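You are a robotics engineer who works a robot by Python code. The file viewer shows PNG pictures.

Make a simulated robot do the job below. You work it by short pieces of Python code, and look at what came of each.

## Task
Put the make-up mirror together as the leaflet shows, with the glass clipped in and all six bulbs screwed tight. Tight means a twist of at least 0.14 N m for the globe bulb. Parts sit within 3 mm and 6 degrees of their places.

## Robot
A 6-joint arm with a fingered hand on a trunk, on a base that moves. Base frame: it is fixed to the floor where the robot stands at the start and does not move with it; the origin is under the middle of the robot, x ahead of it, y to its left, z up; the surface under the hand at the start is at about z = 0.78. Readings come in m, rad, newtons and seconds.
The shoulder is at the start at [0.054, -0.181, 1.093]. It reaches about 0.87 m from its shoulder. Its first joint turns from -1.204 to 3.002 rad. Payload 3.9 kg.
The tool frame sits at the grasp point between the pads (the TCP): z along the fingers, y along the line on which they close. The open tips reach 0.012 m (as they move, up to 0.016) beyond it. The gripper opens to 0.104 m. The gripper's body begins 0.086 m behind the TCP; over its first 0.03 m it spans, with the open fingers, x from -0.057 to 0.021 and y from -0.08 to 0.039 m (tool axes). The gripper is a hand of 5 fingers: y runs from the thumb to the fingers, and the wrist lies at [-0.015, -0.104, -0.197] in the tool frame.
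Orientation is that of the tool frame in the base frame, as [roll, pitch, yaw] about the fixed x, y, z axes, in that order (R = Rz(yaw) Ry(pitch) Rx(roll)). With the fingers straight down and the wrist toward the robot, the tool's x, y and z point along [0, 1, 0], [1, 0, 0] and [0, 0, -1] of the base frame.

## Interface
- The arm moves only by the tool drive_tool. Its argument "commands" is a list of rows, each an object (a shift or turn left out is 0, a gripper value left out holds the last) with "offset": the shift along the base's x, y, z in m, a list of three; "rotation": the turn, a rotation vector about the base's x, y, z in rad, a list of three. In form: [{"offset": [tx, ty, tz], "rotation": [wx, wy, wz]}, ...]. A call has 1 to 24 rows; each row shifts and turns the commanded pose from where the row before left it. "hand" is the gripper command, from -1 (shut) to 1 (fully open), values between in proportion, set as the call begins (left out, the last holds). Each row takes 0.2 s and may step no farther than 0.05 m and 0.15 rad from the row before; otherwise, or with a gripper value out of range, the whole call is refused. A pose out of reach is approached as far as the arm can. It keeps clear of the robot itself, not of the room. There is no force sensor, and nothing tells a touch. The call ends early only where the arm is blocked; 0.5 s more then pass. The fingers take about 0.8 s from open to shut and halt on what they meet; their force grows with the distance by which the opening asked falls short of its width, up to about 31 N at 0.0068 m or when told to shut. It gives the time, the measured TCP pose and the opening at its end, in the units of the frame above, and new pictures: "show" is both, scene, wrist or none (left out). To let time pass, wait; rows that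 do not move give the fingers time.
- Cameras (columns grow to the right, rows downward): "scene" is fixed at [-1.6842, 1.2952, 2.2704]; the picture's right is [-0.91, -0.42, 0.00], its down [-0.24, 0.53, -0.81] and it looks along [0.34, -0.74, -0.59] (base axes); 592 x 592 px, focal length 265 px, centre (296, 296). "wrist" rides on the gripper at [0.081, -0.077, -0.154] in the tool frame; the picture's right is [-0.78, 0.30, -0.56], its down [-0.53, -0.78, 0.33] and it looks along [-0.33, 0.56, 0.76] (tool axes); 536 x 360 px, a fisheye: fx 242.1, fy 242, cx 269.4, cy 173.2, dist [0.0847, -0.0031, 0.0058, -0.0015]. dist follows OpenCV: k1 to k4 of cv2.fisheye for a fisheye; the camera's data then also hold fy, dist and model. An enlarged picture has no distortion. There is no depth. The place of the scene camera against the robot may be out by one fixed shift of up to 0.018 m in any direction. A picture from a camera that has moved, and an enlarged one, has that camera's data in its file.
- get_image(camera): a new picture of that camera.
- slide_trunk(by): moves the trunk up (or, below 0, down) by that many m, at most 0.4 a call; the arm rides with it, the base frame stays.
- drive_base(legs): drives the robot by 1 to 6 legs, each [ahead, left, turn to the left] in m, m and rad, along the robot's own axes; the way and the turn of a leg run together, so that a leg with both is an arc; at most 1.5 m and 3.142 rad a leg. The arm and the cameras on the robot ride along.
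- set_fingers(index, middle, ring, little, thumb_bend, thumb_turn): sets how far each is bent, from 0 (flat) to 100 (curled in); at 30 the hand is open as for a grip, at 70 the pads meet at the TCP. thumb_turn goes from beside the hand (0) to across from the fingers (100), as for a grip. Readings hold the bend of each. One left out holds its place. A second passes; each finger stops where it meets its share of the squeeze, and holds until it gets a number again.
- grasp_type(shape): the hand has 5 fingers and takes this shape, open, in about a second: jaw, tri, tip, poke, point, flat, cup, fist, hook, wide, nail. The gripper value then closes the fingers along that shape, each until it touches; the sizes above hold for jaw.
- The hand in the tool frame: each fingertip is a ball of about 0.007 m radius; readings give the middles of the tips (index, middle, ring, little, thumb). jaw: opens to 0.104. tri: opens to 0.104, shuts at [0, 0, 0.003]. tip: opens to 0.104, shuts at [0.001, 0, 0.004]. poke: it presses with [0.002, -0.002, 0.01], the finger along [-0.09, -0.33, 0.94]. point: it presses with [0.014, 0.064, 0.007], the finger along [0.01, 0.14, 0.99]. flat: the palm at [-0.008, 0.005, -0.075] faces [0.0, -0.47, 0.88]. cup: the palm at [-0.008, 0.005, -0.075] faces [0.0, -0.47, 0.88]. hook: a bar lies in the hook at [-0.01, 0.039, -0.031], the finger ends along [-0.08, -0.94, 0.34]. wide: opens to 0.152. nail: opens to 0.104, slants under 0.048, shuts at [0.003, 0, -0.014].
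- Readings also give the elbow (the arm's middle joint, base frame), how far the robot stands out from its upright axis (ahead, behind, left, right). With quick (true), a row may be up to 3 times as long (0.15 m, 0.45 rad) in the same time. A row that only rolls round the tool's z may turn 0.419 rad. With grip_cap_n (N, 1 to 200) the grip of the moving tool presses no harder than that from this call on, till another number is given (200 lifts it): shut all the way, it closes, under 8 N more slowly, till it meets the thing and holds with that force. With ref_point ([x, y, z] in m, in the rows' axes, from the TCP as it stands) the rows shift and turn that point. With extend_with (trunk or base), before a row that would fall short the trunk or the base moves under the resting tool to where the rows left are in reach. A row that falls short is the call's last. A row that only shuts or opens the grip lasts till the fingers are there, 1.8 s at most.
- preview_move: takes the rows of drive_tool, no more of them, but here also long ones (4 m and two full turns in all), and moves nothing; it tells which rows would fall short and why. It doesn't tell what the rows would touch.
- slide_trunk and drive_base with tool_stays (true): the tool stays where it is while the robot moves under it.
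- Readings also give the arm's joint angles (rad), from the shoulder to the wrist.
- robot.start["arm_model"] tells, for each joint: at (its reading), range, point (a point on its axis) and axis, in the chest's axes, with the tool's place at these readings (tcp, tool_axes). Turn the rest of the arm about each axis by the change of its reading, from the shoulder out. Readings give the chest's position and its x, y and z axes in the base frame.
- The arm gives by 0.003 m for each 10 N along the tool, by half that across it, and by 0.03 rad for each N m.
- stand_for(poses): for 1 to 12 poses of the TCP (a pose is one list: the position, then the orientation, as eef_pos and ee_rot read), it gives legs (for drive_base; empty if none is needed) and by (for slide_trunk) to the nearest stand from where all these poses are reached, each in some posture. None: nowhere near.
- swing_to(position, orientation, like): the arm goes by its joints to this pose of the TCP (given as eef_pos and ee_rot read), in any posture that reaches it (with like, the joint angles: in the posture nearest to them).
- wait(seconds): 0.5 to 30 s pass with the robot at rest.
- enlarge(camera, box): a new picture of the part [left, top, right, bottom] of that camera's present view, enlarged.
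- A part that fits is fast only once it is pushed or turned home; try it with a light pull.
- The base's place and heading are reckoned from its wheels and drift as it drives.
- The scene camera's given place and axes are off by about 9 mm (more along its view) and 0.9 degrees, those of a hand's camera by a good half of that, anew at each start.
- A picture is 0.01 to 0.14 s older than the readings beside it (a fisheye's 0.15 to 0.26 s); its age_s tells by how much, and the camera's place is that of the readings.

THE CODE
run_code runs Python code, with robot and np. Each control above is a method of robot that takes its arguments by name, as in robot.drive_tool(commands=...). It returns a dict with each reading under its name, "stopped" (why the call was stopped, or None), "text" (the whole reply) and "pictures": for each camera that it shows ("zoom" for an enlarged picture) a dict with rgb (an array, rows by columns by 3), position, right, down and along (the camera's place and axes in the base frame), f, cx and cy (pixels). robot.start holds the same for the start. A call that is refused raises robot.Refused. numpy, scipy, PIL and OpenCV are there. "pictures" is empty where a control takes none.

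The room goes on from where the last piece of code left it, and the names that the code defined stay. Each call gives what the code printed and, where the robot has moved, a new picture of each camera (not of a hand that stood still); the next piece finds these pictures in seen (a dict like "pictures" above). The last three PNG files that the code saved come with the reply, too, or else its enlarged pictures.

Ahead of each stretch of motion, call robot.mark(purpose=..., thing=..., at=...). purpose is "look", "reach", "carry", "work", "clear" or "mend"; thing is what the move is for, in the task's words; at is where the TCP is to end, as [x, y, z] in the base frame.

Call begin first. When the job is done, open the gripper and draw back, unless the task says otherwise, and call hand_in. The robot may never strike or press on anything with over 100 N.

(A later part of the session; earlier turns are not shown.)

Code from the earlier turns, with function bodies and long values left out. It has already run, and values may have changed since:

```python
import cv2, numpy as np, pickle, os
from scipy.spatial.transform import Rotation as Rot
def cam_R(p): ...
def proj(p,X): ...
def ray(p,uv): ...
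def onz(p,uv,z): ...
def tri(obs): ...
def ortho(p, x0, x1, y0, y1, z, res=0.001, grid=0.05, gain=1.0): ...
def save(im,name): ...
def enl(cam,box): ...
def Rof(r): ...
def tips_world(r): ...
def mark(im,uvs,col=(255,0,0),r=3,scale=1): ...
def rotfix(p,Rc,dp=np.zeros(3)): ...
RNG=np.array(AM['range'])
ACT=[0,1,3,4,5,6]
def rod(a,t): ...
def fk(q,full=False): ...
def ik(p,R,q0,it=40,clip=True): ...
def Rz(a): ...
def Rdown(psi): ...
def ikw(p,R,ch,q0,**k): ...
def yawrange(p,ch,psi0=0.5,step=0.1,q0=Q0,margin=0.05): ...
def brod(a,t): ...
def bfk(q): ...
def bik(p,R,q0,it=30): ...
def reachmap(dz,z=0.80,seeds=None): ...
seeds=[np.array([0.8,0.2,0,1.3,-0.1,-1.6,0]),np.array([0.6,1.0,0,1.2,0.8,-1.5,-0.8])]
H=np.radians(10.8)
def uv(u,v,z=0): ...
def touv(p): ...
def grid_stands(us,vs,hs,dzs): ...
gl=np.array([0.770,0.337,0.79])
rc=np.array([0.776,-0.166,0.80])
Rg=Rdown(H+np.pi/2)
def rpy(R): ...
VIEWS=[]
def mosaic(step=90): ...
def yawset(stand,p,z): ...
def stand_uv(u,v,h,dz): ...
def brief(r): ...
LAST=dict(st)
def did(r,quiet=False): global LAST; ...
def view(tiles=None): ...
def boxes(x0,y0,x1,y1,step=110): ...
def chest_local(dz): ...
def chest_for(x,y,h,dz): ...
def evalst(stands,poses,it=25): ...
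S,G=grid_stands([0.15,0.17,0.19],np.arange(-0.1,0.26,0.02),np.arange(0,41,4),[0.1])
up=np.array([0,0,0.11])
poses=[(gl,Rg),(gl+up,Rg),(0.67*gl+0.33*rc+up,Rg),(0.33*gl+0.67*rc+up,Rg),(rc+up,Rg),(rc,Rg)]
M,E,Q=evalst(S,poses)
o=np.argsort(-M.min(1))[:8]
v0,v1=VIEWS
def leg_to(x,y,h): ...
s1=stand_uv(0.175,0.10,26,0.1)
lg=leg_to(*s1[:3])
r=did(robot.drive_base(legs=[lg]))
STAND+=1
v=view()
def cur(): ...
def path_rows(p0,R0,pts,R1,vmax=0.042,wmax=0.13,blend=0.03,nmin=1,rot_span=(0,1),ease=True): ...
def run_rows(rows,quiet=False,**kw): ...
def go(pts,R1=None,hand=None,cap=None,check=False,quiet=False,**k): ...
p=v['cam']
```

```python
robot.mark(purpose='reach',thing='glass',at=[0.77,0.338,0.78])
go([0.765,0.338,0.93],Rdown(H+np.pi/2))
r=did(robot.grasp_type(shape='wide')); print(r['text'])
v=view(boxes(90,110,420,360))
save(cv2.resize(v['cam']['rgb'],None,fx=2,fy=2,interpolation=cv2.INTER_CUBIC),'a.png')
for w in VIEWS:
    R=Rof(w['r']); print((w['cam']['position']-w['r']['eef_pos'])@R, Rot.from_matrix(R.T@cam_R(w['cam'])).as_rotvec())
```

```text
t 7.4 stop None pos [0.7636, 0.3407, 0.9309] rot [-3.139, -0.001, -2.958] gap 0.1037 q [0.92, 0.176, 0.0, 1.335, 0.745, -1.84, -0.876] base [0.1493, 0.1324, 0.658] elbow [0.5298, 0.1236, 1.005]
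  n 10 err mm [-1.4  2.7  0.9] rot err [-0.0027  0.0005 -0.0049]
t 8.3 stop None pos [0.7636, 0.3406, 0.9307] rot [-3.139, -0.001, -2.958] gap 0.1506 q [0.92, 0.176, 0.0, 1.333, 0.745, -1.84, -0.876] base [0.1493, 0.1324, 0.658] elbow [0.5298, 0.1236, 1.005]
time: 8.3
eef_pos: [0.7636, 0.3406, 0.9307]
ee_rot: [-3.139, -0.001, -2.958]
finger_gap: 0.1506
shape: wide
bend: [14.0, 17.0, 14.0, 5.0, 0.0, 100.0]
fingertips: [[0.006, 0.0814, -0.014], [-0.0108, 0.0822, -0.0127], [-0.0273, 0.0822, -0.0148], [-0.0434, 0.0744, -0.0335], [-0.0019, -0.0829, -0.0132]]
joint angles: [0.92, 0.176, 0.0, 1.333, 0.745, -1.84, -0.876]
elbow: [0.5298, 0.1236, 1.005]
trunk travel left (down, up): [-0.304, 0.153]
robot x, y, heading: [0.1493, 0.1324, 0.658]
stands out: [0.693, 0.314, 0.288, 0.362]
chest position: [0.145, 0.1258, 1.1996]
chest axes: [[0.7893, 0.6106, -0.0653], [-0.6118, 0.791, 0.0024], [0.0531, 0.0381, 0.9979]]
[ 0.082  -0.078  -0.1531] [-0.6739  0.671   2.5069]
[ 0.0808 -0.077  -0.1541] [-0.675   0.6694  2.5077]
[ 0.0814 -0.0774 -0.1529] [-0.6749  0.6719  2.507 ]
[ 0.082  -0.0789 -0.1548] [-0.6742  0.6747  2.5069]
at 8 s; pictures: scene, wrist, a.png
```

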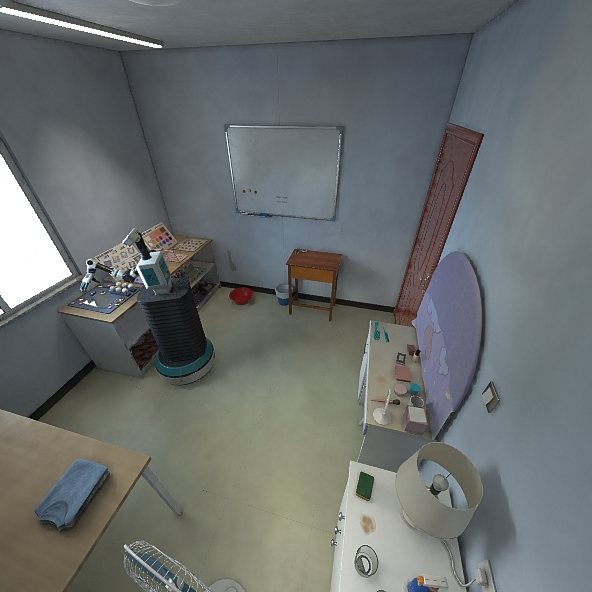

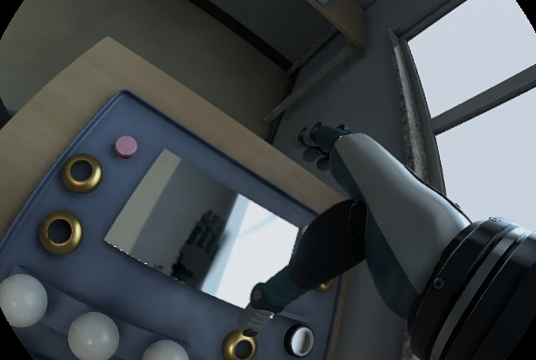

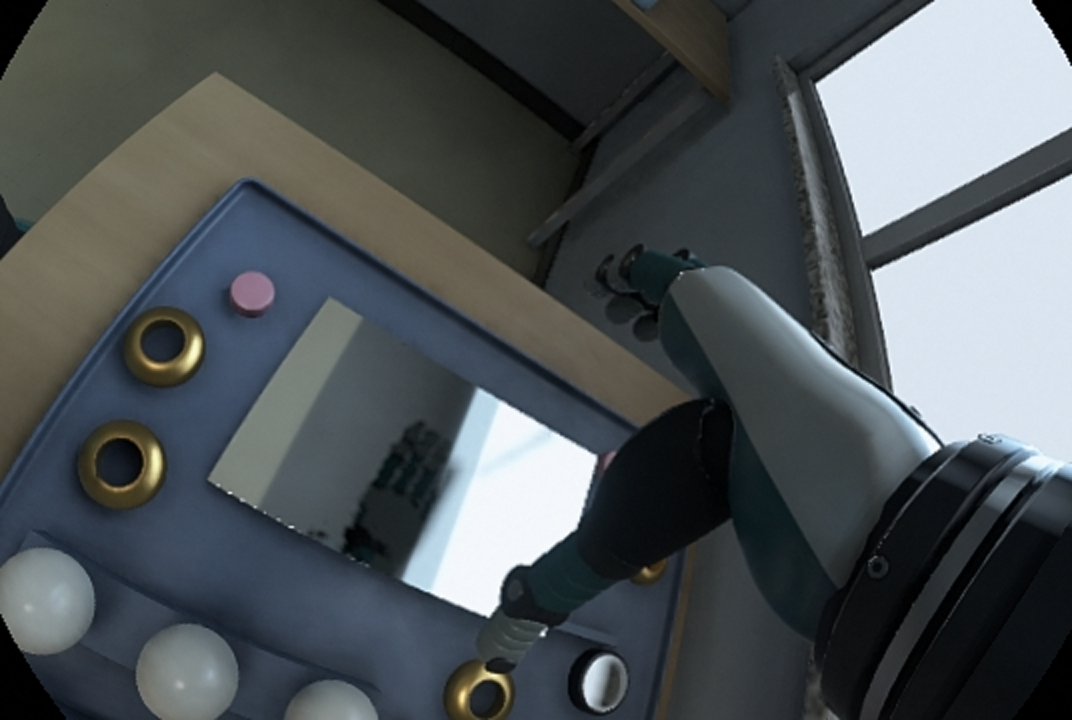

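```python
from scipy.optimize import least_squares
from scipy.ndimage import gaussian_filter1d, gaussian_filter
CAL=np.zeros(6)   # camera-frame rotation, camera-frame shift
def vpose(v):
    if 'pose' in v: return v['pose']
    R=cam_R(v['cam']); return v['cam']['position']+R@CAL[3:], R@Rot.from_rotvec(CAL[:3]).as_matrix()
def withpose(p,pose):
    q=dict(p); q['position']=pose[0]; q['right'],q['down'],q['along']=pose[1].T; return q
def vcam(v): return withpose(v['cam'],vpose(v))
def sample(v,X,single=True):
    pose=vpose(v); X=np.asarray(X,float)
    c=vcam(v); u=(proj(c,X)-0.5).astype(np.float32)
    out=cv2.remap(c['rgb'],u[...,0],u[...,1],cv2.INTER_CUBIC).astype(np.float32); cand=[]
    for t in v['tiles']:
        q=withpose(t,pose); u=(proj(q,X)-0.5).astype(np.float32); h,w=t['rgb'].shape[:2]
        m=(u[...,0]>1)&(u[...,0]<w-2)&(u[...,1]>1)&(u[...,1]<h-2)&((X-pose[0])@pose[1][:,2]>0)
        if m.any(): cand.append((round(m.mean(),2),t['f'],u,m,t))
    cand.sort(key=lambda a:(a[0],a[1]))
    for _,_,u,m,t in cand:
        im=cv2.remap(t['rgb'],u[...,0],u[...,1],cv2.INTER_CUBIC); out[m]=im[m]
    return out
def plane_grid(c,hx,hy,res,e1=np.array([1.,0,0]),e2=np.array([0,1.,0])):
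    a=np.arange(hx,-hx-1e-9,-res); b=np.arange(hy,-hy-1e-9,-res)
    return np.asarray(c,float)+a[:,None,None]*e1+b[None,:,None]*e2
def u8(im,auto=True):
    if auto: im=im*min(3.0,235/max(1,np.percentile(im,99)))
    return np.ascontiguousarray(np.clip(im,0,255).astype(np.uint8))
def basis_to(v,c):
    d=np.asarray(c)-vpose(v)[0]; d/=np.linalg.norm(d)
    e1=np.array([0,0,1.])-d*d[2]; e1/=np.linalg.norm(e1); return e1,np.cross(e1,d)
def fit_circle(v,c,r,sphere=False,search=0.004,nang=120,arc=None,rfix=False,n=None,pol=0,chan=None,dbg=None,label=''):
    c=np.array(c,float); c0=c.copy(); r0=r
    if sphere: e1,e2=basis_to(v,c)
    elif n is None: e1,e2=np.array([1.,0,0]),np.array([0,1.,0])
    else:
        e1=np.array([1.,0,0])-n*n[0]; e1/=np.linalg.norm(e1); e2=np.cross(n,e1)
    A=np.linspace(0,2*np.pi,nang,endpoint=False) if arc is None else np.linspace(arc[0],arc[1],nang)
    D=np.cos(A)[:,None]*e1+np.sin(A)[:,None]*e2; cs=np.c_[np.cos(A),np.sin(A)]
    step=0.0001; rs=np.arange(max(0.0002,r-search-0.0012),r+search+0.0012,step)
    im=sample(v,c+D[:,None]*rs[None,:,None]); im=np.sqrt(np.maximum(im,0))*16
    g=gaussian_filter1d(gaussian_filter1d(im,2.2,axis=1,order=1),0.8,axis=0)
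    if chan is not None: g=g@np.array(chan,float); g=np.abs(g) if pol==0 else np.maximum(0,pol*g)
    elif pol: g=np.maximum(0,pol*g.mean(2))
    else: g=np.linalg.norm(g,axis=2)
    gn=g/(g.max(1,keepdims=True)+0.3); gn=np.minimum(gn,0.8)
    best=(-1,None); ds=np.arange(-search,search+1e-9,max(0.0002,search/14)); 
    dx,dy=[a.ravel() for a in np.meshgrid(ds,ds)]; ok=np.hypot(dx,dy)<=search; dx,dy=dx[ok],dy[ok]
    for dr in ([0] if rfix else np.arange(-0.001,0.00101,0.00025)):
        bb=dx[:,None]*cs[:,0]+dy[:,None]*cs[:,1]
        rr=bb+np.sqrt(np.maximum(0,(r+dr)**2-(dx**2+dy**2)[:,None]+bb**2))
        ii=np.clip(np.round((rr-rs[0])/step).astype(int),0,len(rs)-1)
        sc=gn[np.arange(nang),ii].mean(1); j=sc.argmax()
        if sc[j]>best[0]: best=(sc[j],dx[j],dy[j],r+dr,ii[j])
    _,x,y,rr,ii=best; pts=[];W=[]
    for k in range(nang):
        lo,hi=max(1,ii[k]-5),min(len(rs)-2,ii[k]+5)
        if hi<=lo: continue
        j=lo+g[k,lo:hi+1].argmax()
        if j in(lo,hi): continue
        den=g[k,j-1]-2*g[k,j]+g[k,j+1]; off=0.5*(g[k,j-1]-g[k,j+1])/den if den<0 else 0
        pts.append(cs[k]*(rs[j]+off*step)); W.append(min(1,g[k,j]/1.0))
    pts=np.array(pts);W=np.array(W)
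    if len(pts)<10: return None
    s=least_squares(lambda a:W*(np.hypot(*(pts-a[:2]).T)-(r0 if rfix else a[2]))*1000,[x,y,rr],loss='cauchy',f_scale=0.08,x_scale=0.001)
    a=s.x; rr=r0 if rfix else a[2]; res=np.hypot(*(pts-a[:2]).T)-rr; inl=(np.abs(res)<0.0002)&(W>0.3)
    C=c+a[0]*e1+a[1]*e2; P,R=vpose(v); d=(C-P)@R
    if dbg is not None:
        hs=r0+search+0.002; rs_=hs/90; pic=u8(sample(v,plane_grid(c,hs,hs,rs_,e1,e2)))
        for pnt in pts[inl]: cv2.circle(pic,(int(round(90-pnt[1]/rs_)),int(round(90-pnt[0]/rs_))),0,(255,0,0),-1)
        cv2.drawMarker(pic,(int(round(90-a[1]/rs_)),int(round(90-a[0]/rs_))),(0,255,0),cv2.MARKER_CROSS,7)
        cv2.putText(pic,'%s %.1f %d%%'%(label,rr*2000,100*inl.sum()/nang),(2,11),cv2.FONT_HERSHEY_SIMPLEX,0.4,(255,255,0),1)
        dbg.append(cv2.resize(pic,(181,181)))
    return dict(c=C,r=rr,q=inl.sum()/nang,ray=d/np.linalg.norm(d),ang=rr/np.linalg.norm(d))
def sheet(ims,cols=6,name='a.png'):
    h,w=ims[0].shape[:2]; cols=min(cols,len(ims)); rows=-(-len(ims)//cols); S=np.zeros((rows*h,cols*w,3),np.uint8)
    for i,im in enumerate(ims): S[(i//cols)*h:(i//cols+1)*h,(i%cols)*w:(i%cols+1)*w]=cv2.resize(im,(w,h))
    save(S,name)
def topview(v,c,hx,hy,res,grid=0.05,name=None,rot=0.0):
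    e1=Rz(rot)[:,0]; e2=Rz(rot)[:,1]
    im=u8(np.sqrt(np.maximum(0,sample(v,plane_grid(c,hx,hy,res,e1,e2))))**1.5*4)
    if grid:
        ov=im.copy(); x1=np.dot(c,e1)+hx; y1=np.dot(c,e2)+hy; tx=[]
        for gx in np.arange(np.ceil((x1-2*hx)/grid)*grid,x1,grid):
            r=int(round((x1-gx)/res)); cv2.line(ov,(0,r),(im.shape[1],r),(255,255,0),1); tx.append(('%.3f'%gx,(0,r-2)))
        for gy in np.arange(np.ceil((y1-2*hy)/grid)*grid,y1,grid):
            cc=int(round((y1-gy)/res)); cv2.line(ov,(cc,0),(cc,im.shape[0]),(255,255,0),1); tx.append(('%.3f'%gy,(cc+2,10)))
        im=cv2.addWeighted(im,0.8,ov,0.2,0)
        for s_,o_ in tx: cv2.putText(im,s_,o_,cv2.FONT_HERSHEY_SIMPLEX,0.35,(255,255,0),1)
    if name: save(im,name)
    return im
topview(VIEWS[2],[0.80,0.27,0.785],0.27,0.25,0.0006,name='a.png')
topview(VIEWS[3],[0.80,0.27,0.785],0.27,0.25,0.0006,name='b.png')
topview(VIEWS[1],[0.80,0.27,0.785],0.27,0.25,0.0006,name='c.png')
```

```text
at 8 s; pictures: a.png, b.png, c.png
```

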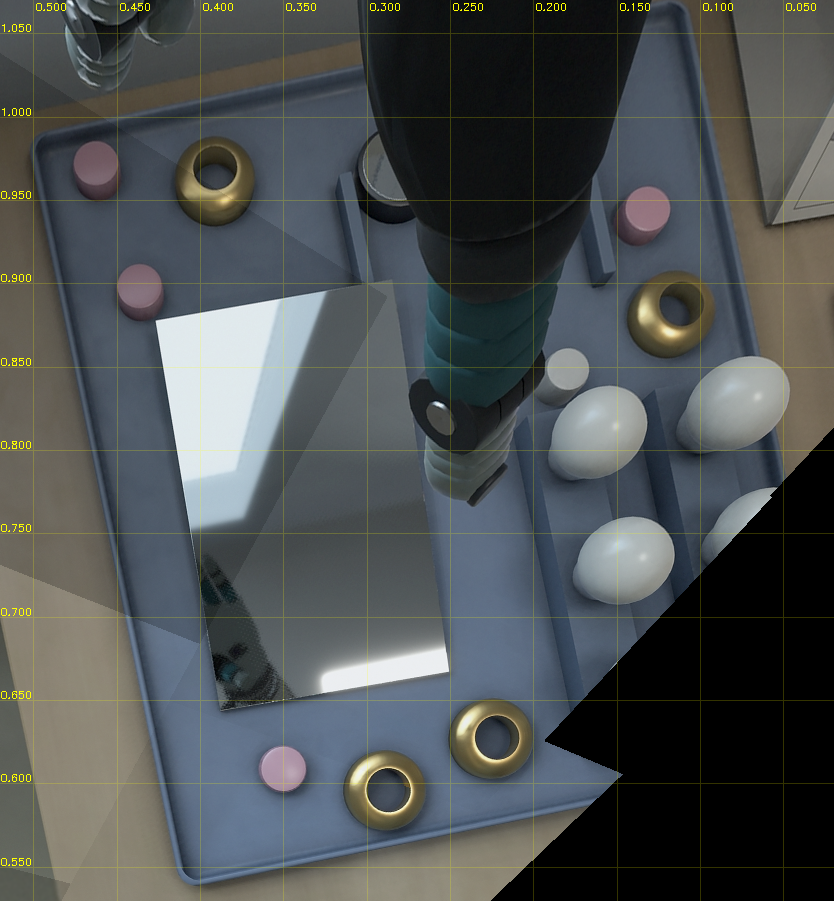

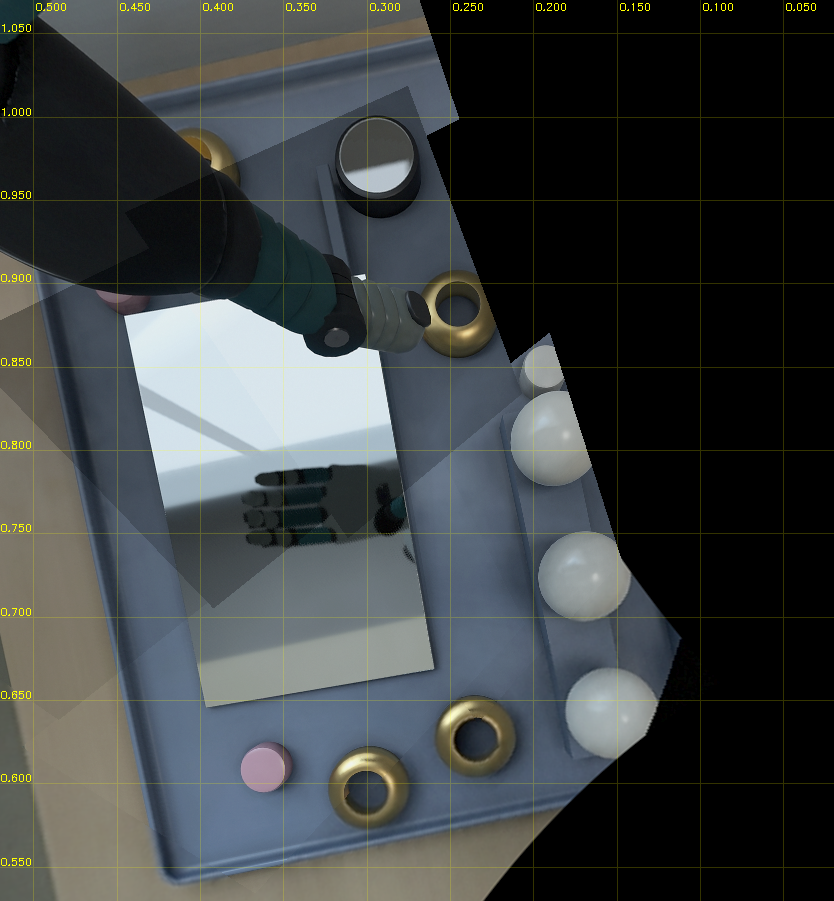

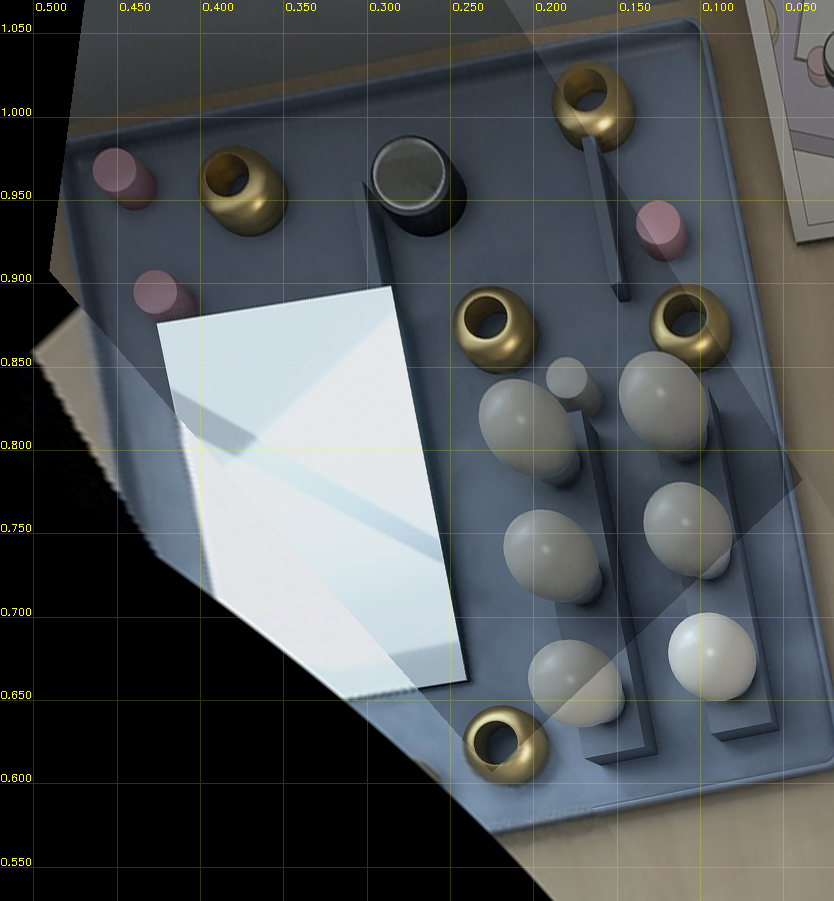

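```python
def o2w(px,z=0.785): return np.array([1.07-px[1]*0.0006,0.52-px[0]*0.0006,z])
def along_to(v,X,z):
    P=vpose(v)[0]; return P+(X-P)*(z-P[2])/(X[2]-P[2])
man={2:dict(clipA=(96,163),clipB=(140,286),clipC=(647,209),clipD=(283,769),rA=(215,167),rD=(681,304),rE=(496,737),rF=(388,790),silver=(568,369),b1=(600,432),b2=(626,560),b4=(738,403)),
3:dict(clipD=(263,770),rE=(476,739),rF=(367,792),rC=(458,303),black=(376,155),b2=(585,576),b3=(612,712),b1=(556,438)),
1:dict(clipA=(114,170),clipB=(155,292),clipC=(658,222),rA=(227,175),rB=(585,90),rC=(485,317),rD=(685,316),rE=(496,743),silver=(566,378),black=(409,173),b1=(527,428),b2=(551,555),b3=(575,683),b4=(664,402),b5=(688,530),b6=(712,657))}
def kind(n):
    if n.startswith('clip'): return 0.0135,False,0.785
    if n=='silver': return 0.0125,False,0.788
    if n=='black': return 0.022,False,0.788
    if n[0]=='r': return 0.0135,False,0.785
    if n[0]=='b': return 0.0225,True,0.828
OBS={}
dbg=[]
for vi,d in man.items():
    for n,px in d.items():
        r_,sp,z=kind(n); c=along_to(VIEWS[vi],o2w(px),z)
        f=fit_circle(VIEWS[vi],c,r_,sphere=sp,search=0.0025,dbg=dbg,label='%d %s'%(vi,n))
        if f: OBS[(vi,n)]=f
sheet(dbg,cols=8)
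```

```text
at 8 s; pictures: a.png
```

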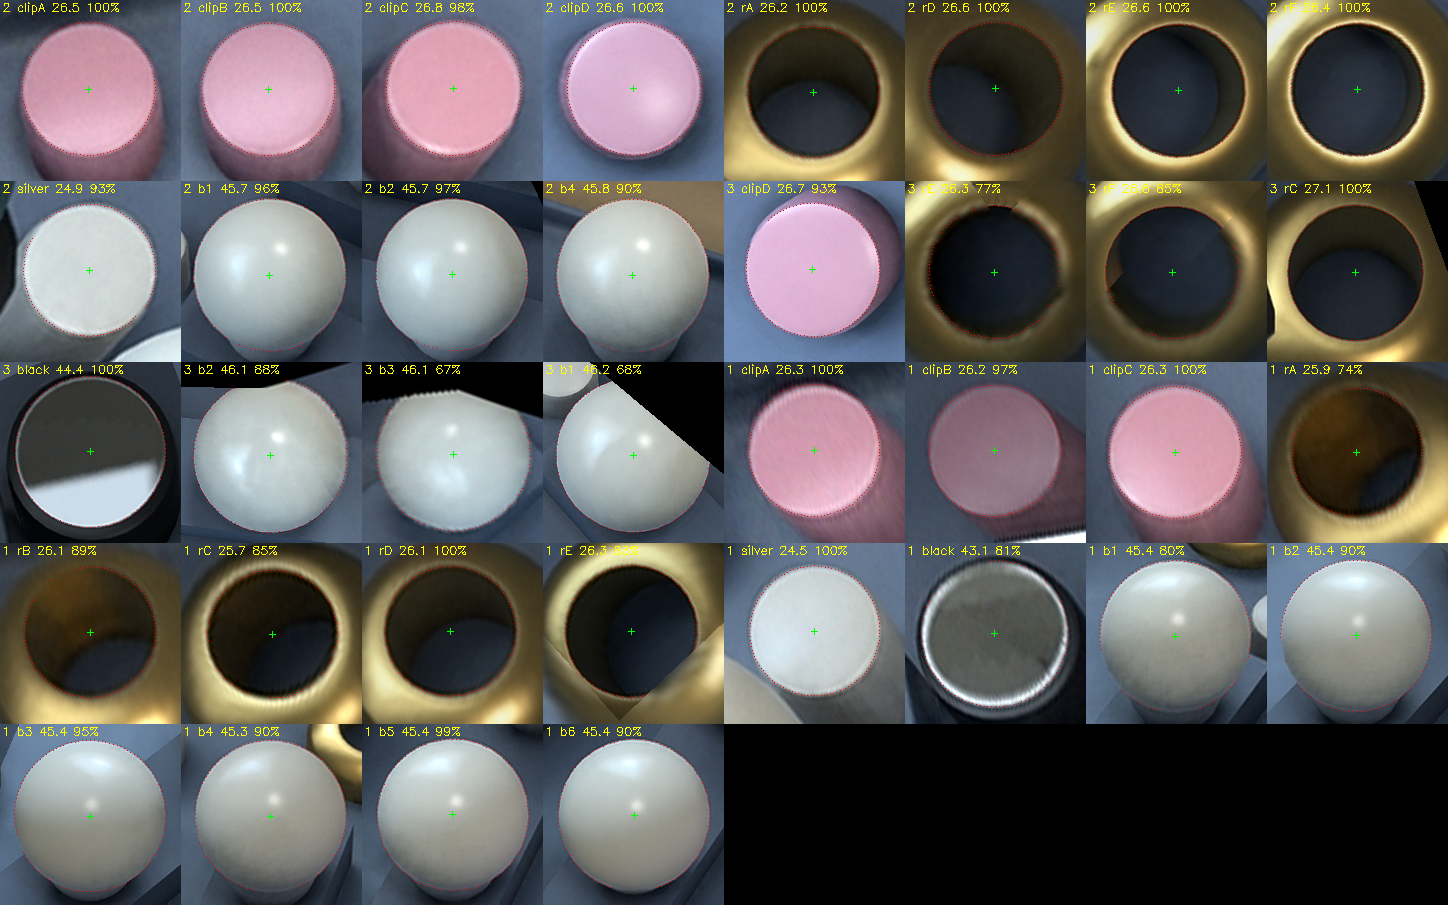

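```python
def fit_line(v,A,B,search=0.002,n=40,pol=0,t0=0.08,t1=0.92,dbg=None):
    A=np.array(A,float);B=np.array(B,float); L=np.linalg.norm(B-A); d=(B-A)/L; e=np.cross([0,0,1.],d); e/=np.linalg.norm(e)
    ts=np.linspace(t0,t1,n)*L; step=0.0001; ss=np.arange(-search-0.001,search+0.001,step)
    im=sum(sample(v,A+(ts[:,None,None]+o)*d+ss[None,:,None]*e) for o in(-0.0006,0,0.0006))/3; im=np.sqrt(np.maximum(im,0))*16
    g=gaussian_filter1d(im,2.2,axis=1,order=1); g=np.linalg.norm(g,axis=2) if pol==0 else np.maximum(0,pol*g.mean(2))
    gn=g/(g.max(1,keepdims=True)+0.3); ds=np.arange(-search,search,0.0002); a,b=[x.ravel() for x in np.meshgrid(ds,ds)]
    ii=np.clip(np.round((a[:,None]+(b-a)[:,None]*(ts-ts[0])/(ts[-1]-ts[0])-ss[0])/step).astype(int),0,len(ss)-1)
    ii=ii[gn[np.arange(n),ii].mean(1).argmax()]; pts=[]
    for k in range(n):
        lo,hi=max(1,ii[k]-4),min(len(ss)-2,ii[k]+4); j=lo+g[k,lo:hi+1].argmax()
        if j in(lo,hi) or g[k,j]<0.25: continue
        den=g[k,j-1]-2*g[k,j]+g[k,j+1]; pts.append((ts[k],ss[j]+step*0.5*(g[k,j-1]-g[k,j+1])/den))
    pts=np.array(pts)
    if len(pts)<6: return None
    s=least_squares(lambda x:(x[0]+x[1]*pts[:,0]/L-pts[:,1])*1000,[np.median(pts[:,1]),0],loss='cauchy',f_scale=0.08,x_scale=0.001)
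    A2=A+s.x[0]*e; B2=B+(s.x[0]+s.x[1])*e; P,R=vpose(v); nn=np.cross(A2-P,B2-P)@R
    return dict(A=A2,B=B2,n=nn/np.linalg.norm(nn),q=(np.abs(s.fun)<0.2).sum()/n)
def corner_from(v,l1,l2):
    d=np.cross(l1['n'],l2['n']); d/=np.linalg.norm(d); 
    if d[2]<0: d=-d
    return dict(ray=d,q=min(l1['q'],l2['q']),ang=None)
gm={2:dict(gFL=(156,320),gFR=(393,281),gNR=(449,671),gNL=(220,710)),3:dict(gFL=(124,316),gFR=(364,274),gNR=(434,668),gNL=(207,707)),1:dict(gFL=(157,323),gFR=(391,286),gNR=(467,680),gNL=(236,714))}
for vi,d in gm.items():
    v=VIEWS[vi]; C={k:o2w(p) for k,p in d.items()}; ks=['gFL','gFR','gNR','gNL']
    Ls=[fit_line(v,C[ks[i]],C[ks[(i+1)%4]],search=0.0015) for i in range(4)]
    print(vi,[None if l is None else l['q'] for l in Ls])
    for i in range(4):
        if Ls[i-1] and Ls[i] and not(vi==1 and i==3): OBS[(vi,ks[i])]=corner_from(v,Ls[i-1],Ls[i])
# first guesses
def wray(vi,n): return vpose(VIEWS[vi])[1]@OBS[(vi,n)]['ray']
def atz(vi,n,z):
    P=vpose(VIEWS[vi])[0]; d=wray(vi,n); return P+d*(z-P[2])/d[2]
LM={}
for (vi,n) in sorted(OBS):
    if n not in LM: LM[n]=atz(vi,n,kind(n)[2] if n[0]!='g' else 0.785)
dbg=[]
for n in ['clipA','clipB','clipC','rA','rB','rC','rD','rE','silver','black','b1','b2','b3','b4','b5','b6']:
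    r_,sp,z=kind(n); f=fit_circle(VIEWS[0],LM[n],r_,sphere=sp,search=0.005,dbg=dbg,label='0 '+n)
    if f and f['q']>0.6: OBS[(0,n)]=f
sheet(dbg,cols=8)
topview(VIEWS[0],[0.76,-0.16,0.80],0.21,0.2,0.0006,name='b.png')
topview(VIEWS[1],[0.76,-0.16,0.80],0.21,0.2,0.0006,name='c.png')
```

```text
2 [np.float64(0.975), np.float64(0.775), np.float64(0.975), np.float64(0.75)]
3 [np.float64(0.625), np.float64(0.675), np.float64(1.0), np.float64(0.825)]
1 [np.float64(1.0), np.float64(1.0), np.float64(0.45), np.float64(0.425)]
at 8 s; pictures: a.png, b.png, c.png
```

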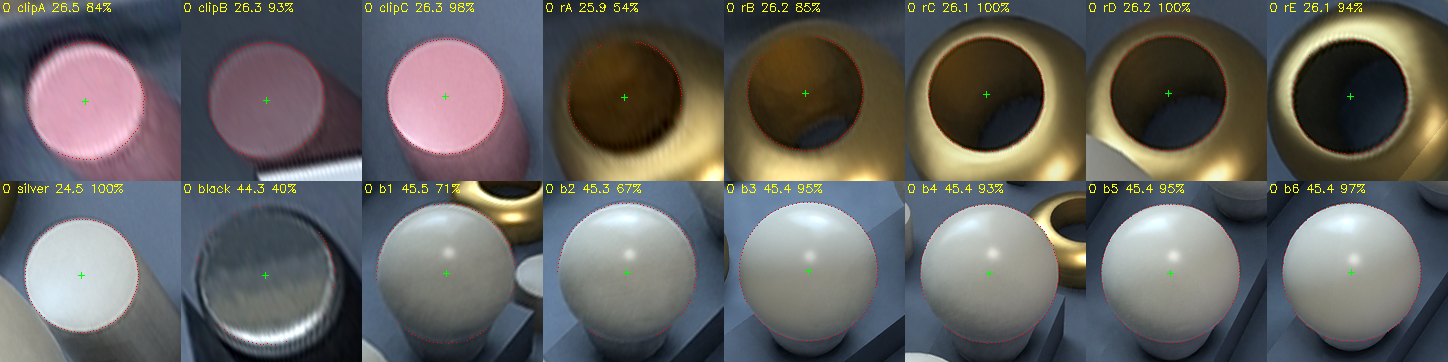

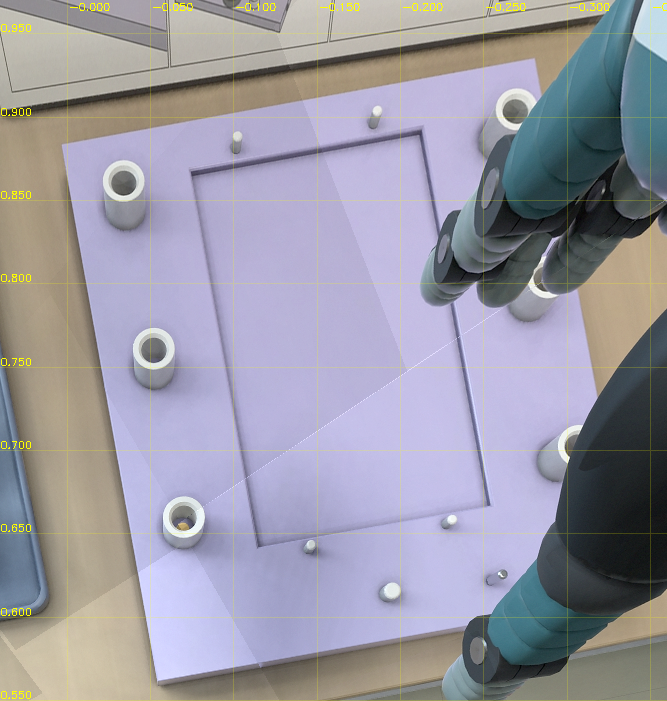

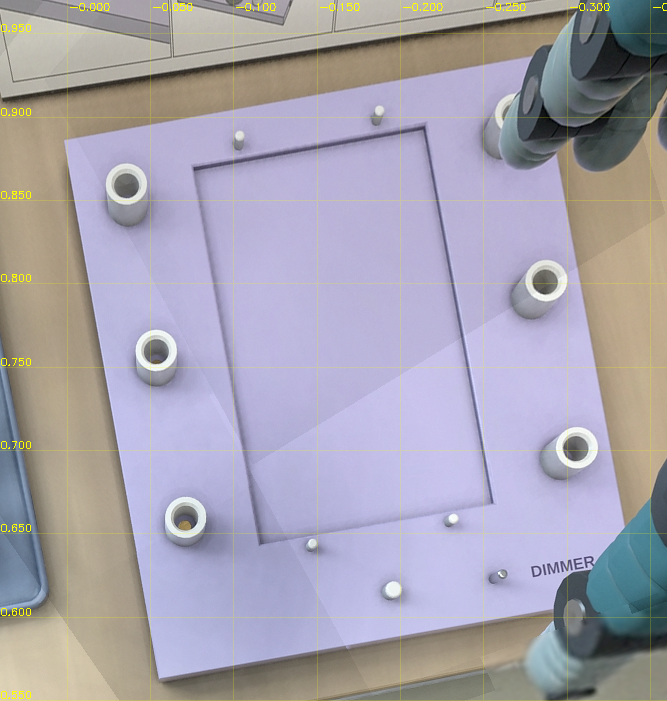

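```python
def o2f(px): return np.array([0.97-px[1]*0.0006,0.04-px[0]*0.0006,0.80])
manf={0:dict(sLf=(123,180),sLm=(153,348),sLn=(183,517),sRf=(516,109),pfl=(237,137),pfr=(377,112),pnl=(310,546),pnr=(452,520),k1=(392,591),k2=(502,574)),
1:dict(sLf=(126,184),sLm=(156,351),sLn=(185,518),sRm=(545,281),sRn=(576,448),pfl=(239,136),pfr=(379,111),pnl=(312,544),pnr=(453,519),k1=(393,589),k2=(501,574))}
_kind0=kind
def kind(n):
    if n[0]=='s' and n!='silver': return 0.012,False,0.81
    if n[0]=='p': return 0.003,False,0.80
    if n=='k1': return 0.005,False,0.80
    if n=='k2': return 0.003,False,0.805
    return _kind0(n)
dbg=[]
for vi,d in manf.items():
    for n,px in d.items():
        r_,sp,z=kind(n); c=along_to(VIEWS[vi],o2f(px),z)
        f=fit_circle(VIEWS[vi],c,r_,search=0.001,dbg=dbg,label='%d %s'%(vi,n),pol=-1)
        if f: OBS[(vi,n)]=f
fm={0:dict(eFL=(191,169),eFR=(422,127),eNR=(492,505),eNL=(257,547)),1:dict(eFL=(192,165),eFR=(426,123),eNR=(494,503),eNL=(259,545))}
fo={0:dict(oFL=(62,144),oFR=(534,58),oNR=(632,597),oNL=(158,681)),1:dict(oFL=(65,141),oFR=(538,55),oNR=(636,594),oNL=(160,678))}
for gm_ in(fm,fo):
  for vi,d in gm_.items():
    v=VIEWS[vi]; C={k:o2f(p) for k,p in d.items()}; ks=list(d)
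    Ls=[fit_line(v,C[ks[i]],C[ks[(i+1)%4]],search=0.001) for i in range(4)]
    print(vi,[None if l is None else float(l['q']) for l in Ls])
    for i in range(4):
        if Ls[i-1] and Ls[i] and min(Ls[i-1]['q'],Ls[i]['q'])>0.4: OBS[(vi,ks[i])]=corner_from(v,Ls[i-1],Ls[i])
sheet(dbg,cols=8)
def cls(n):
    if n.startswith('clip'): return 'clip'
    if n in('silver','black','k1','k2'): return n
    if n[0] in 'eo': return 'top'
    if n[0]=='g': return n
    return n[0]
for (vi,n) in sorted(OBS):
    if n not in LM: LM[n]=atz(vi,n,0.795 if n[0] in 'eo' else kind(n)[2])
def BA(verbose=True,extra=None):
    global CAL
    keys=[k for k in OBS if OBS[k]['q']>0.4]; names=sorted({n for _,n in keys}); vs=sorted({vi for vi,_ in keys})
    stands=sorted({VIEWS[vi]['stand'] for vi in vs}); cl=sorted({cls(n) for n in names})
    nv,ns,nl,nc=len(vs),len(stands),len(names),len(cl)
    VI=np.array([vs.index(k[0]) for k in keys]); LI=np.array([names.index(k[1]) for k in keys]); CI=np.array([cl.index(cls(n)) for n in names])
    SI=np.array([stands.index(VIEWS[vi]['stand']) for vi in vs])
    RAY=np.array([OBS[k]['ray'] for k in keys]); ANG=np.array([OBS[k]['ang'] or 0 for k in keys]); QQ=np.array([OBS[k]['q'] for k in keys])
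    sig=np.where(ANG>0,0.00010,0.0003)/np.clip(QQ,0.3,1)**2
    P0=np.array([VIEWS[vi]['cam']['position'] for vi in vs]); R0=np.array([cam_R(VIEWS[vi]['cam']) for vi in vs])
    BP=np.array([np.r_[VIEWS[vi]['r']['robot x, y, heading'][:2],0] for vi in vs])
    x0=np.r_[CAL,np.zeros(6*nv),np.zeros(3*ns),np.array([LM[n][:2] for n in names]).ravel(),[np.mean([LM[n][2] for n in names if cls(n)==c]) for c in cl],np.full(nc,0.013)]
    def unpack(x):
        cal=x[:6]; i=6; dv=x[i:i+6*nv].reshape(nv,6); i+=6*nv; ds=x[i:i+3*ns].reshape(ns,3); i+=3*ns
        xy=x[i:i+2*nl].reshape(nl,2); i+=2*nl; z=x[i:i+nc]; rr=x[i+nc:]
        P=P0+R0@cal[3:]+dv[:,:3]; R=Rot.from_rotvec(dv[:,3:]).as_matrix()@R0@Rot.from_rotvec(cal[:3]).as_matrix()
        Rs=Rot.from_euler('z',ds[SI,2:3]).as_matrix(); P=np.einsum('nij,nj->ni',Rs,P-BP)+BP+np.c_[ds[SI,:2],np.zeros(nv)]; R=Rs@R
        return cal,dv,ds,np.c_[xy,z[CI]],z,rr,P,R
    def res(x):
        cal,dv,ds,X,z,rr,P,R=unpack(x)
        d=np.einsum('nji,nj->ni',R[VI],X[LI]-P[VI]); L=np.linalg.norm(d,axis=1)
        e=np.cross(d,RAY)/sig[:,None]; ea=np.where(ANG>0,(ANG*L-rr[CI[LI]])/sig*0.7,0)
        e=e/np.sqrt(np.sqrt(1+(e**2).sum(1,keepdims=True)/4)); ea=ea/np.sqrt(np.sqrt(1+ea**2/4))
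        sp=np.tile([0.01,0.01,0.02],(ns,1)); sp[-1]=1e-5
        ex=extra(cal) if extra else []
        return np.r_[e.ravel(),ea,cal/np.array([.007]*3+[.004]*3),(dv/np.array([.0005]*3+[.0015]*3)).ravel(),(ds/sp).ravel(),(rr-0.013)/0.1,ex]
    s=least_squares(res,x0,x_scale=0.001,method='lm')
    cal,dv,ds,X,z,rr,P,R=unpack(s.x); CAL=cal.copy()
    for i,n in enumerate(names): LM[n]=X[i]
    for i,vi in enumerate(vs): VIEWS[vi]['pose']=(P[i],R[i])
    cov=np.linalg.pinv(s.jac.T@s.jac); sd=np.sqrt(np.diag(cov))
    if verbose:
        print('cost',s.cost,len(keys),'cal',cal,'sd',sd[:6]); print('dv',dv*1000); print('stands',ds)
        print({c:(round(z[i],4),round(rr[i]*2000,2)) for i,c in enumerate(cl)}, 'sd z',sd[-2*nc:-nc])
        d=np.einsum('nji,nj->ni',R[VI],X[LI]-P[VI]); e=np.linalg.norm(np.cross(d,RAY),axis=1)*1000
        print('rms mm',np.sqrt((e**2).mean()),[(keys[i],round(e[i],2)) for i in np.argsort(-e)[:8]])
    return s
s=BA()
for n in LM: print(n,LM[n])
```

```text
0 [0.975, 0.675, 1.0, 0.8]
1 [0.975, 0.95, 0.875, 0.8]
0 [1.0, 0.5, 0.75, 1.0]
1 [1.0, 0.825, 0.875, 1.0]
cost 22.099369046577 98 cal [ 0.0062 -0.0013  0.0043 -0.0048 -0.0007 -0.0033] sd [0.0036 0.0024 0.0048 0.0024 0.0019 0.0031]
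dv [[ 1.0573 -0.2869  0.7851 -0.4384 -0.1567 -0.6953]
 [-1.0475  0.2899 -0.6988 -0.6049 -0.8362  0.7468]
 [-0.0207  0.0802  0.3022 -0.3209  0.1915  0.5252]
 [ 0.0112 -0.0832 -0.3884 -0.6391  1.3226 -0.5498]]
stands [[ 0.0039  0.0013  0.0119]
 [-0.     -0.     -0.    ]]
{'b': (np.float64(0.8342), np.float64(44.82)), 'black': (np.float64(0.7968), np.float64(42.71)), 'clip': (np.float64(0.7936), np.float64(26.07)), 'gFL': (np.float64(0.8006), np.float64(26.0)), 'gFR': (np.float64(0.8019), np.float64(26.0)), 'gNL': (np.float64(0.7869), np.float64(26.0)), 'gNR': (np.float64(0.7862), np.float64(26.0)), 'k1': (np.float64(0.8098), np.float64(9.67)), 'k2': (np.float64(0.8147), np.float64(3.8)), 'p': (np.float64(0.8094), np.float64(5.69)), 'r': (np.float64(0.7964), np.float64(25.66)), 's': (np.float64(0.8198), np.float64(23.71)), 'silver': (np.float64(0.7995), np.float64(24.07)), 'top': (np.float64(0.8022), np.float64(26.0))} sd z [0.0042 0.0043 0.0043 0.0045 0.0043 0.0045 0.0045 0.0047 0.0058 0.0044 0.0043 0.0043 0.0043 0.0046]
rms mm 0.16506103968039787 [((0, 'oNR'), np.float64(0.76)), ((0, 'oFR'), np.float64(0.56)), ((1, 'gFL'), np.float64(0.52)), ((3, 'gFR'), np.float64(0.47)), ((0, 'eNR'), np.float64(0.43)), ((1, 'gNR'), np.float64(0.4)), ((0, 'eNL'), np.float64(0.4)), ((1, 'eNL'), np.float64(0.39))]
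b1 [0.7816 0.1945 0.8342]
b2 [0.7134 0.1805 0.8342]
b3 [0.6453 0.1664 0.8342]
b4 [0.7967 0.1214 0.8342]
b5 [0.7286 0.1073 0.8342]
b6 [0.6604 0.0933 0.8342]
black [0.9574 0.2897 0.7968]
clipA [0.9613 0.468  0.7936]
clipB [0.8885 0.4422 0.7936]
clipC [0.9328 0.1437 0.7936]
gFL [0.8638 0.4327 0.8006]
gFR [0.8864 0.2953 0.8019]
gNR [0.6622 0.2571 0.7862]
rA [0.9556 0.3977 0.7964]
rB [1.0082 0.1866 0.7964]
rC [0.8728 0.2432 0.7964]
rD [0.875  0.1258 0.7964]
rE [0.6222 0.2328 0.7964]
silver [0.8355 0.1932 0.7995]
clipD [0.6038 0.357  0.7936]
gNL [0.6388 0.3934 0.7869]
rF [0.5914 0.2961 0.7964]
eFL [ 0.873  -0.0559  0.8022]
eFR [ 0.8993 -0.1943  0.8022]
eNL [ 0.647  -0.0986  0.8022]
eNR [ 0.673  -0.2379  0.8022]
k1 [ 0.6194 -0.1762  0.8098]
k2 [ 0.6284 -0.2375  0.8147]
oFL [0.8888 0.022  0.8022]
oFR [ 0.9427 -0.2618  0.8022]
oNL [ 0.5662 -0.0395  0.8022]
oNR [ 0.6203 -0.3234  0.8022]
pfl [ 0.8861 -0.083   0.8094]
pfr [ 0.9017 -0.1649  0.8094]
pnl [ 0.6459 -0.1287  0.8094]
pnr [ 0.6616 -0.2109  0.8094]
sLf [ 0.8487 -0.0172  0.8198]
sLm [ 0.7529 -0.0355  0.8198]
sLn [ 0.6571 -0.0537  0.8198]
sRf [ 0.8912 -0.2402  0.8198]
sRm [ 0.7954 -0.2585  0.8198]
sRn [ 0.6996 -0.277   0.8198]
at 8 s; pictures: a.png
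```

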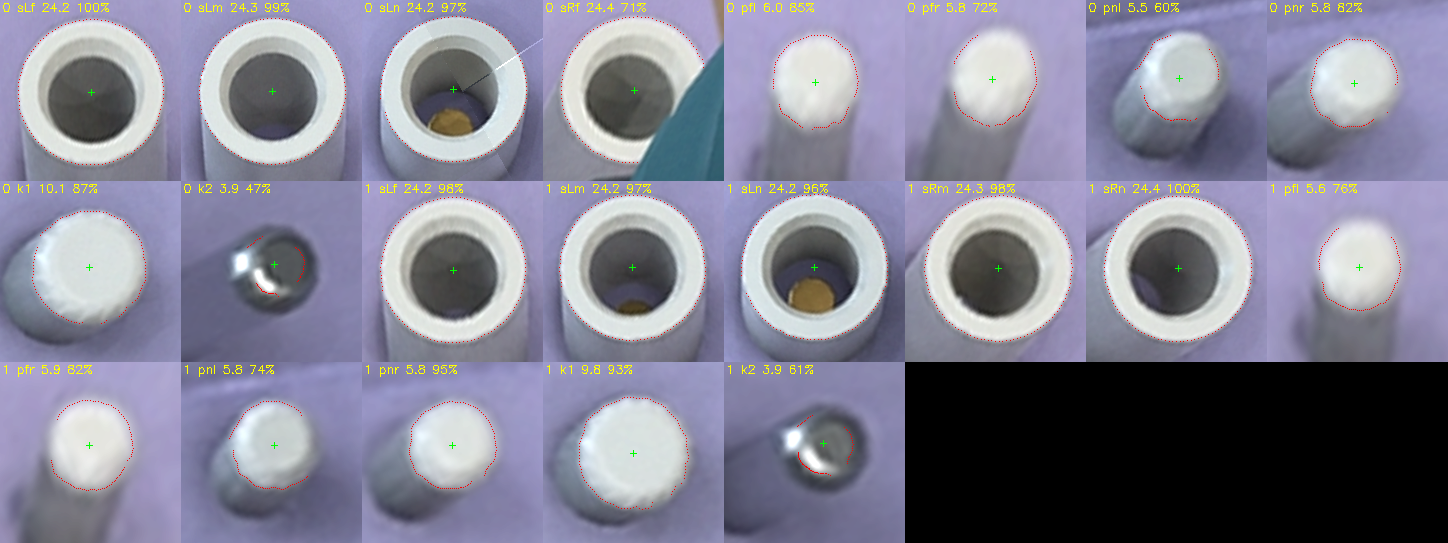

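```python
def nominal_mount():
    ps=[(w['cam']['position']-w['r']['eef_pos'])@Rof(w['r']) for w in VIEWS]; rs=Rot.from_matrix([Rof(w['r']).T@cam_R(w['cam']) for w in VIEWS])
    return np.mean(ps,0),rs.mean().as_matrix()
def mount(cal=None):
    cal=CAL if cal is None else cal; p,R=MN
    return p+R@cal[3:],R@Rot.from_rotvec(cal[:3]).as_matrix()
MN=nominal_mount(); print(MN,mount())
def toolview(v):
    w=dict(v); w['pose']=mount(); return w
def tipshow(v,idx=(0,1,2,4),hs=0.016,N=130):
    w=toolview(v); out=[]
    for i in idx:
        c=np.array(v['r']['fingertips'][i]); e1,e2=basis_to(w,c); im=u8(np.sqrt(np.maximum(0,sample(w,plane_grid(c,hs,hs,hs/N,-e1,-e2))))**1.4*4)
        cv2.circle(im,(N,N),int(0.007/(hs/N)),(255,0,0),1); out.append(im)
    return out
sheet(tipshow(VIEWS[0])+tipshow(VIEWS[2])+tipshow(VIEWS[3]),cols=4)
```

```text
(array([ 0.0815, -0.0778, -0.1537]), array([[-0.7762, -0.5343, -0.3347],
       [ 0.2954, -0.7772,  0.5556],
       [-0.557 ,  0.3324,  0.7611]])) (array([ 0.0868, -0.0805, -0.1538]), array([[-0.7789, -0.5331, -0.3304],
       [ 0.2928, -0.775 ,  0.5601],
       [-0.5546,  0.3395,  0.7597]]))
at 8 s; pictures: a.png
```

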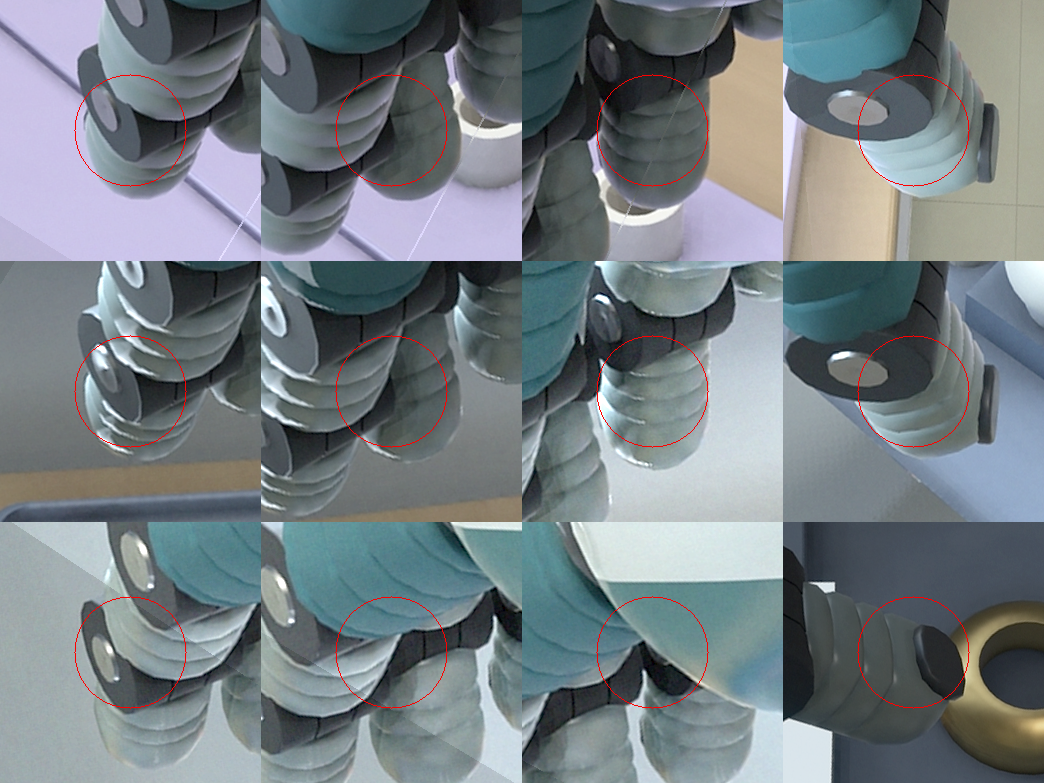

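```python
print(VIEWS[3]['cam']['age_s'],[t['age_s'] for t in VIEWS[3]['tiles']])
r=did(robot.wait(seconds=0.5)); print(r['fingertips'],r['bend'])
v=view(boxes(30,110,360,360))
print(v['cam']['position'],VIEWS[3]['cam']['position'],v['cam']['age_s'])
dbg=[]
v['pose']=VIEWS[3]['pose']
for n in ['clipD','rE','rF','rC','black','b1','b2','b3']:
    r_,sp,z=kind(n); f=fit_circle(v,LM[n],r_,sphere=sp,search=0.002,dbg=dbg,label=n)
    print(n,(f['c']-LM[n])*1000,f['q'])
    if f and f['q']>0.6: OBS[(4,n)]=f
sheet(tipshow(VIEWS[4]),cols=4)
```

```text
0.2 [0.2, 0.2, 0.2, 0.2, 0.2, 0.2, 0.2, 0.2, 0.2]
t 8.8 stop None pos [0.7636, 0.3405, 0.9307] rot [-3.139, -0.001, -2.958] gap 0.1514 q [0.92, 0.176, 0.0, 1.333, 0.745, -1.84, -0.876] base [0.1493, 0.1324, 0.658] elbow [0.5298, 0.1236, 1.005]
[[0.006, 0.0814, -0.014], [-0.0111, 0.0822, -0.0133], [-0.0279, 0.0824, -0.0164], [-0.046, 0.0784, -0.0382], [-0.0004, -0.0819, -0.0149]] [14.0, 16.0, 13.0, 0.0, 0.0, 100.0]
[0.6975 0.2485 1.0858] [0.6975 0.2485 1.0858] 0.175
clipD [-0.0999  0.1015  0.    ] 0.9
rE [-0.0849 -0.0285  0.    ] 0.975
rF [-0.1749  0.0541  0.    ] 1.0
rC [-0.1295  0.1076  0.    ] 0.85
black [-0.2765  0.133   0.    ] 1.0
b1 [-0.0059  0.1382 -0.0298] 1.0
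b2 [-0.0221  0.0526 -0.0153] 1.0
b3 [-0.1415 -0.0069  0.0289] 1.0
at 9 s; pictures: scene, wrist, a.png
```

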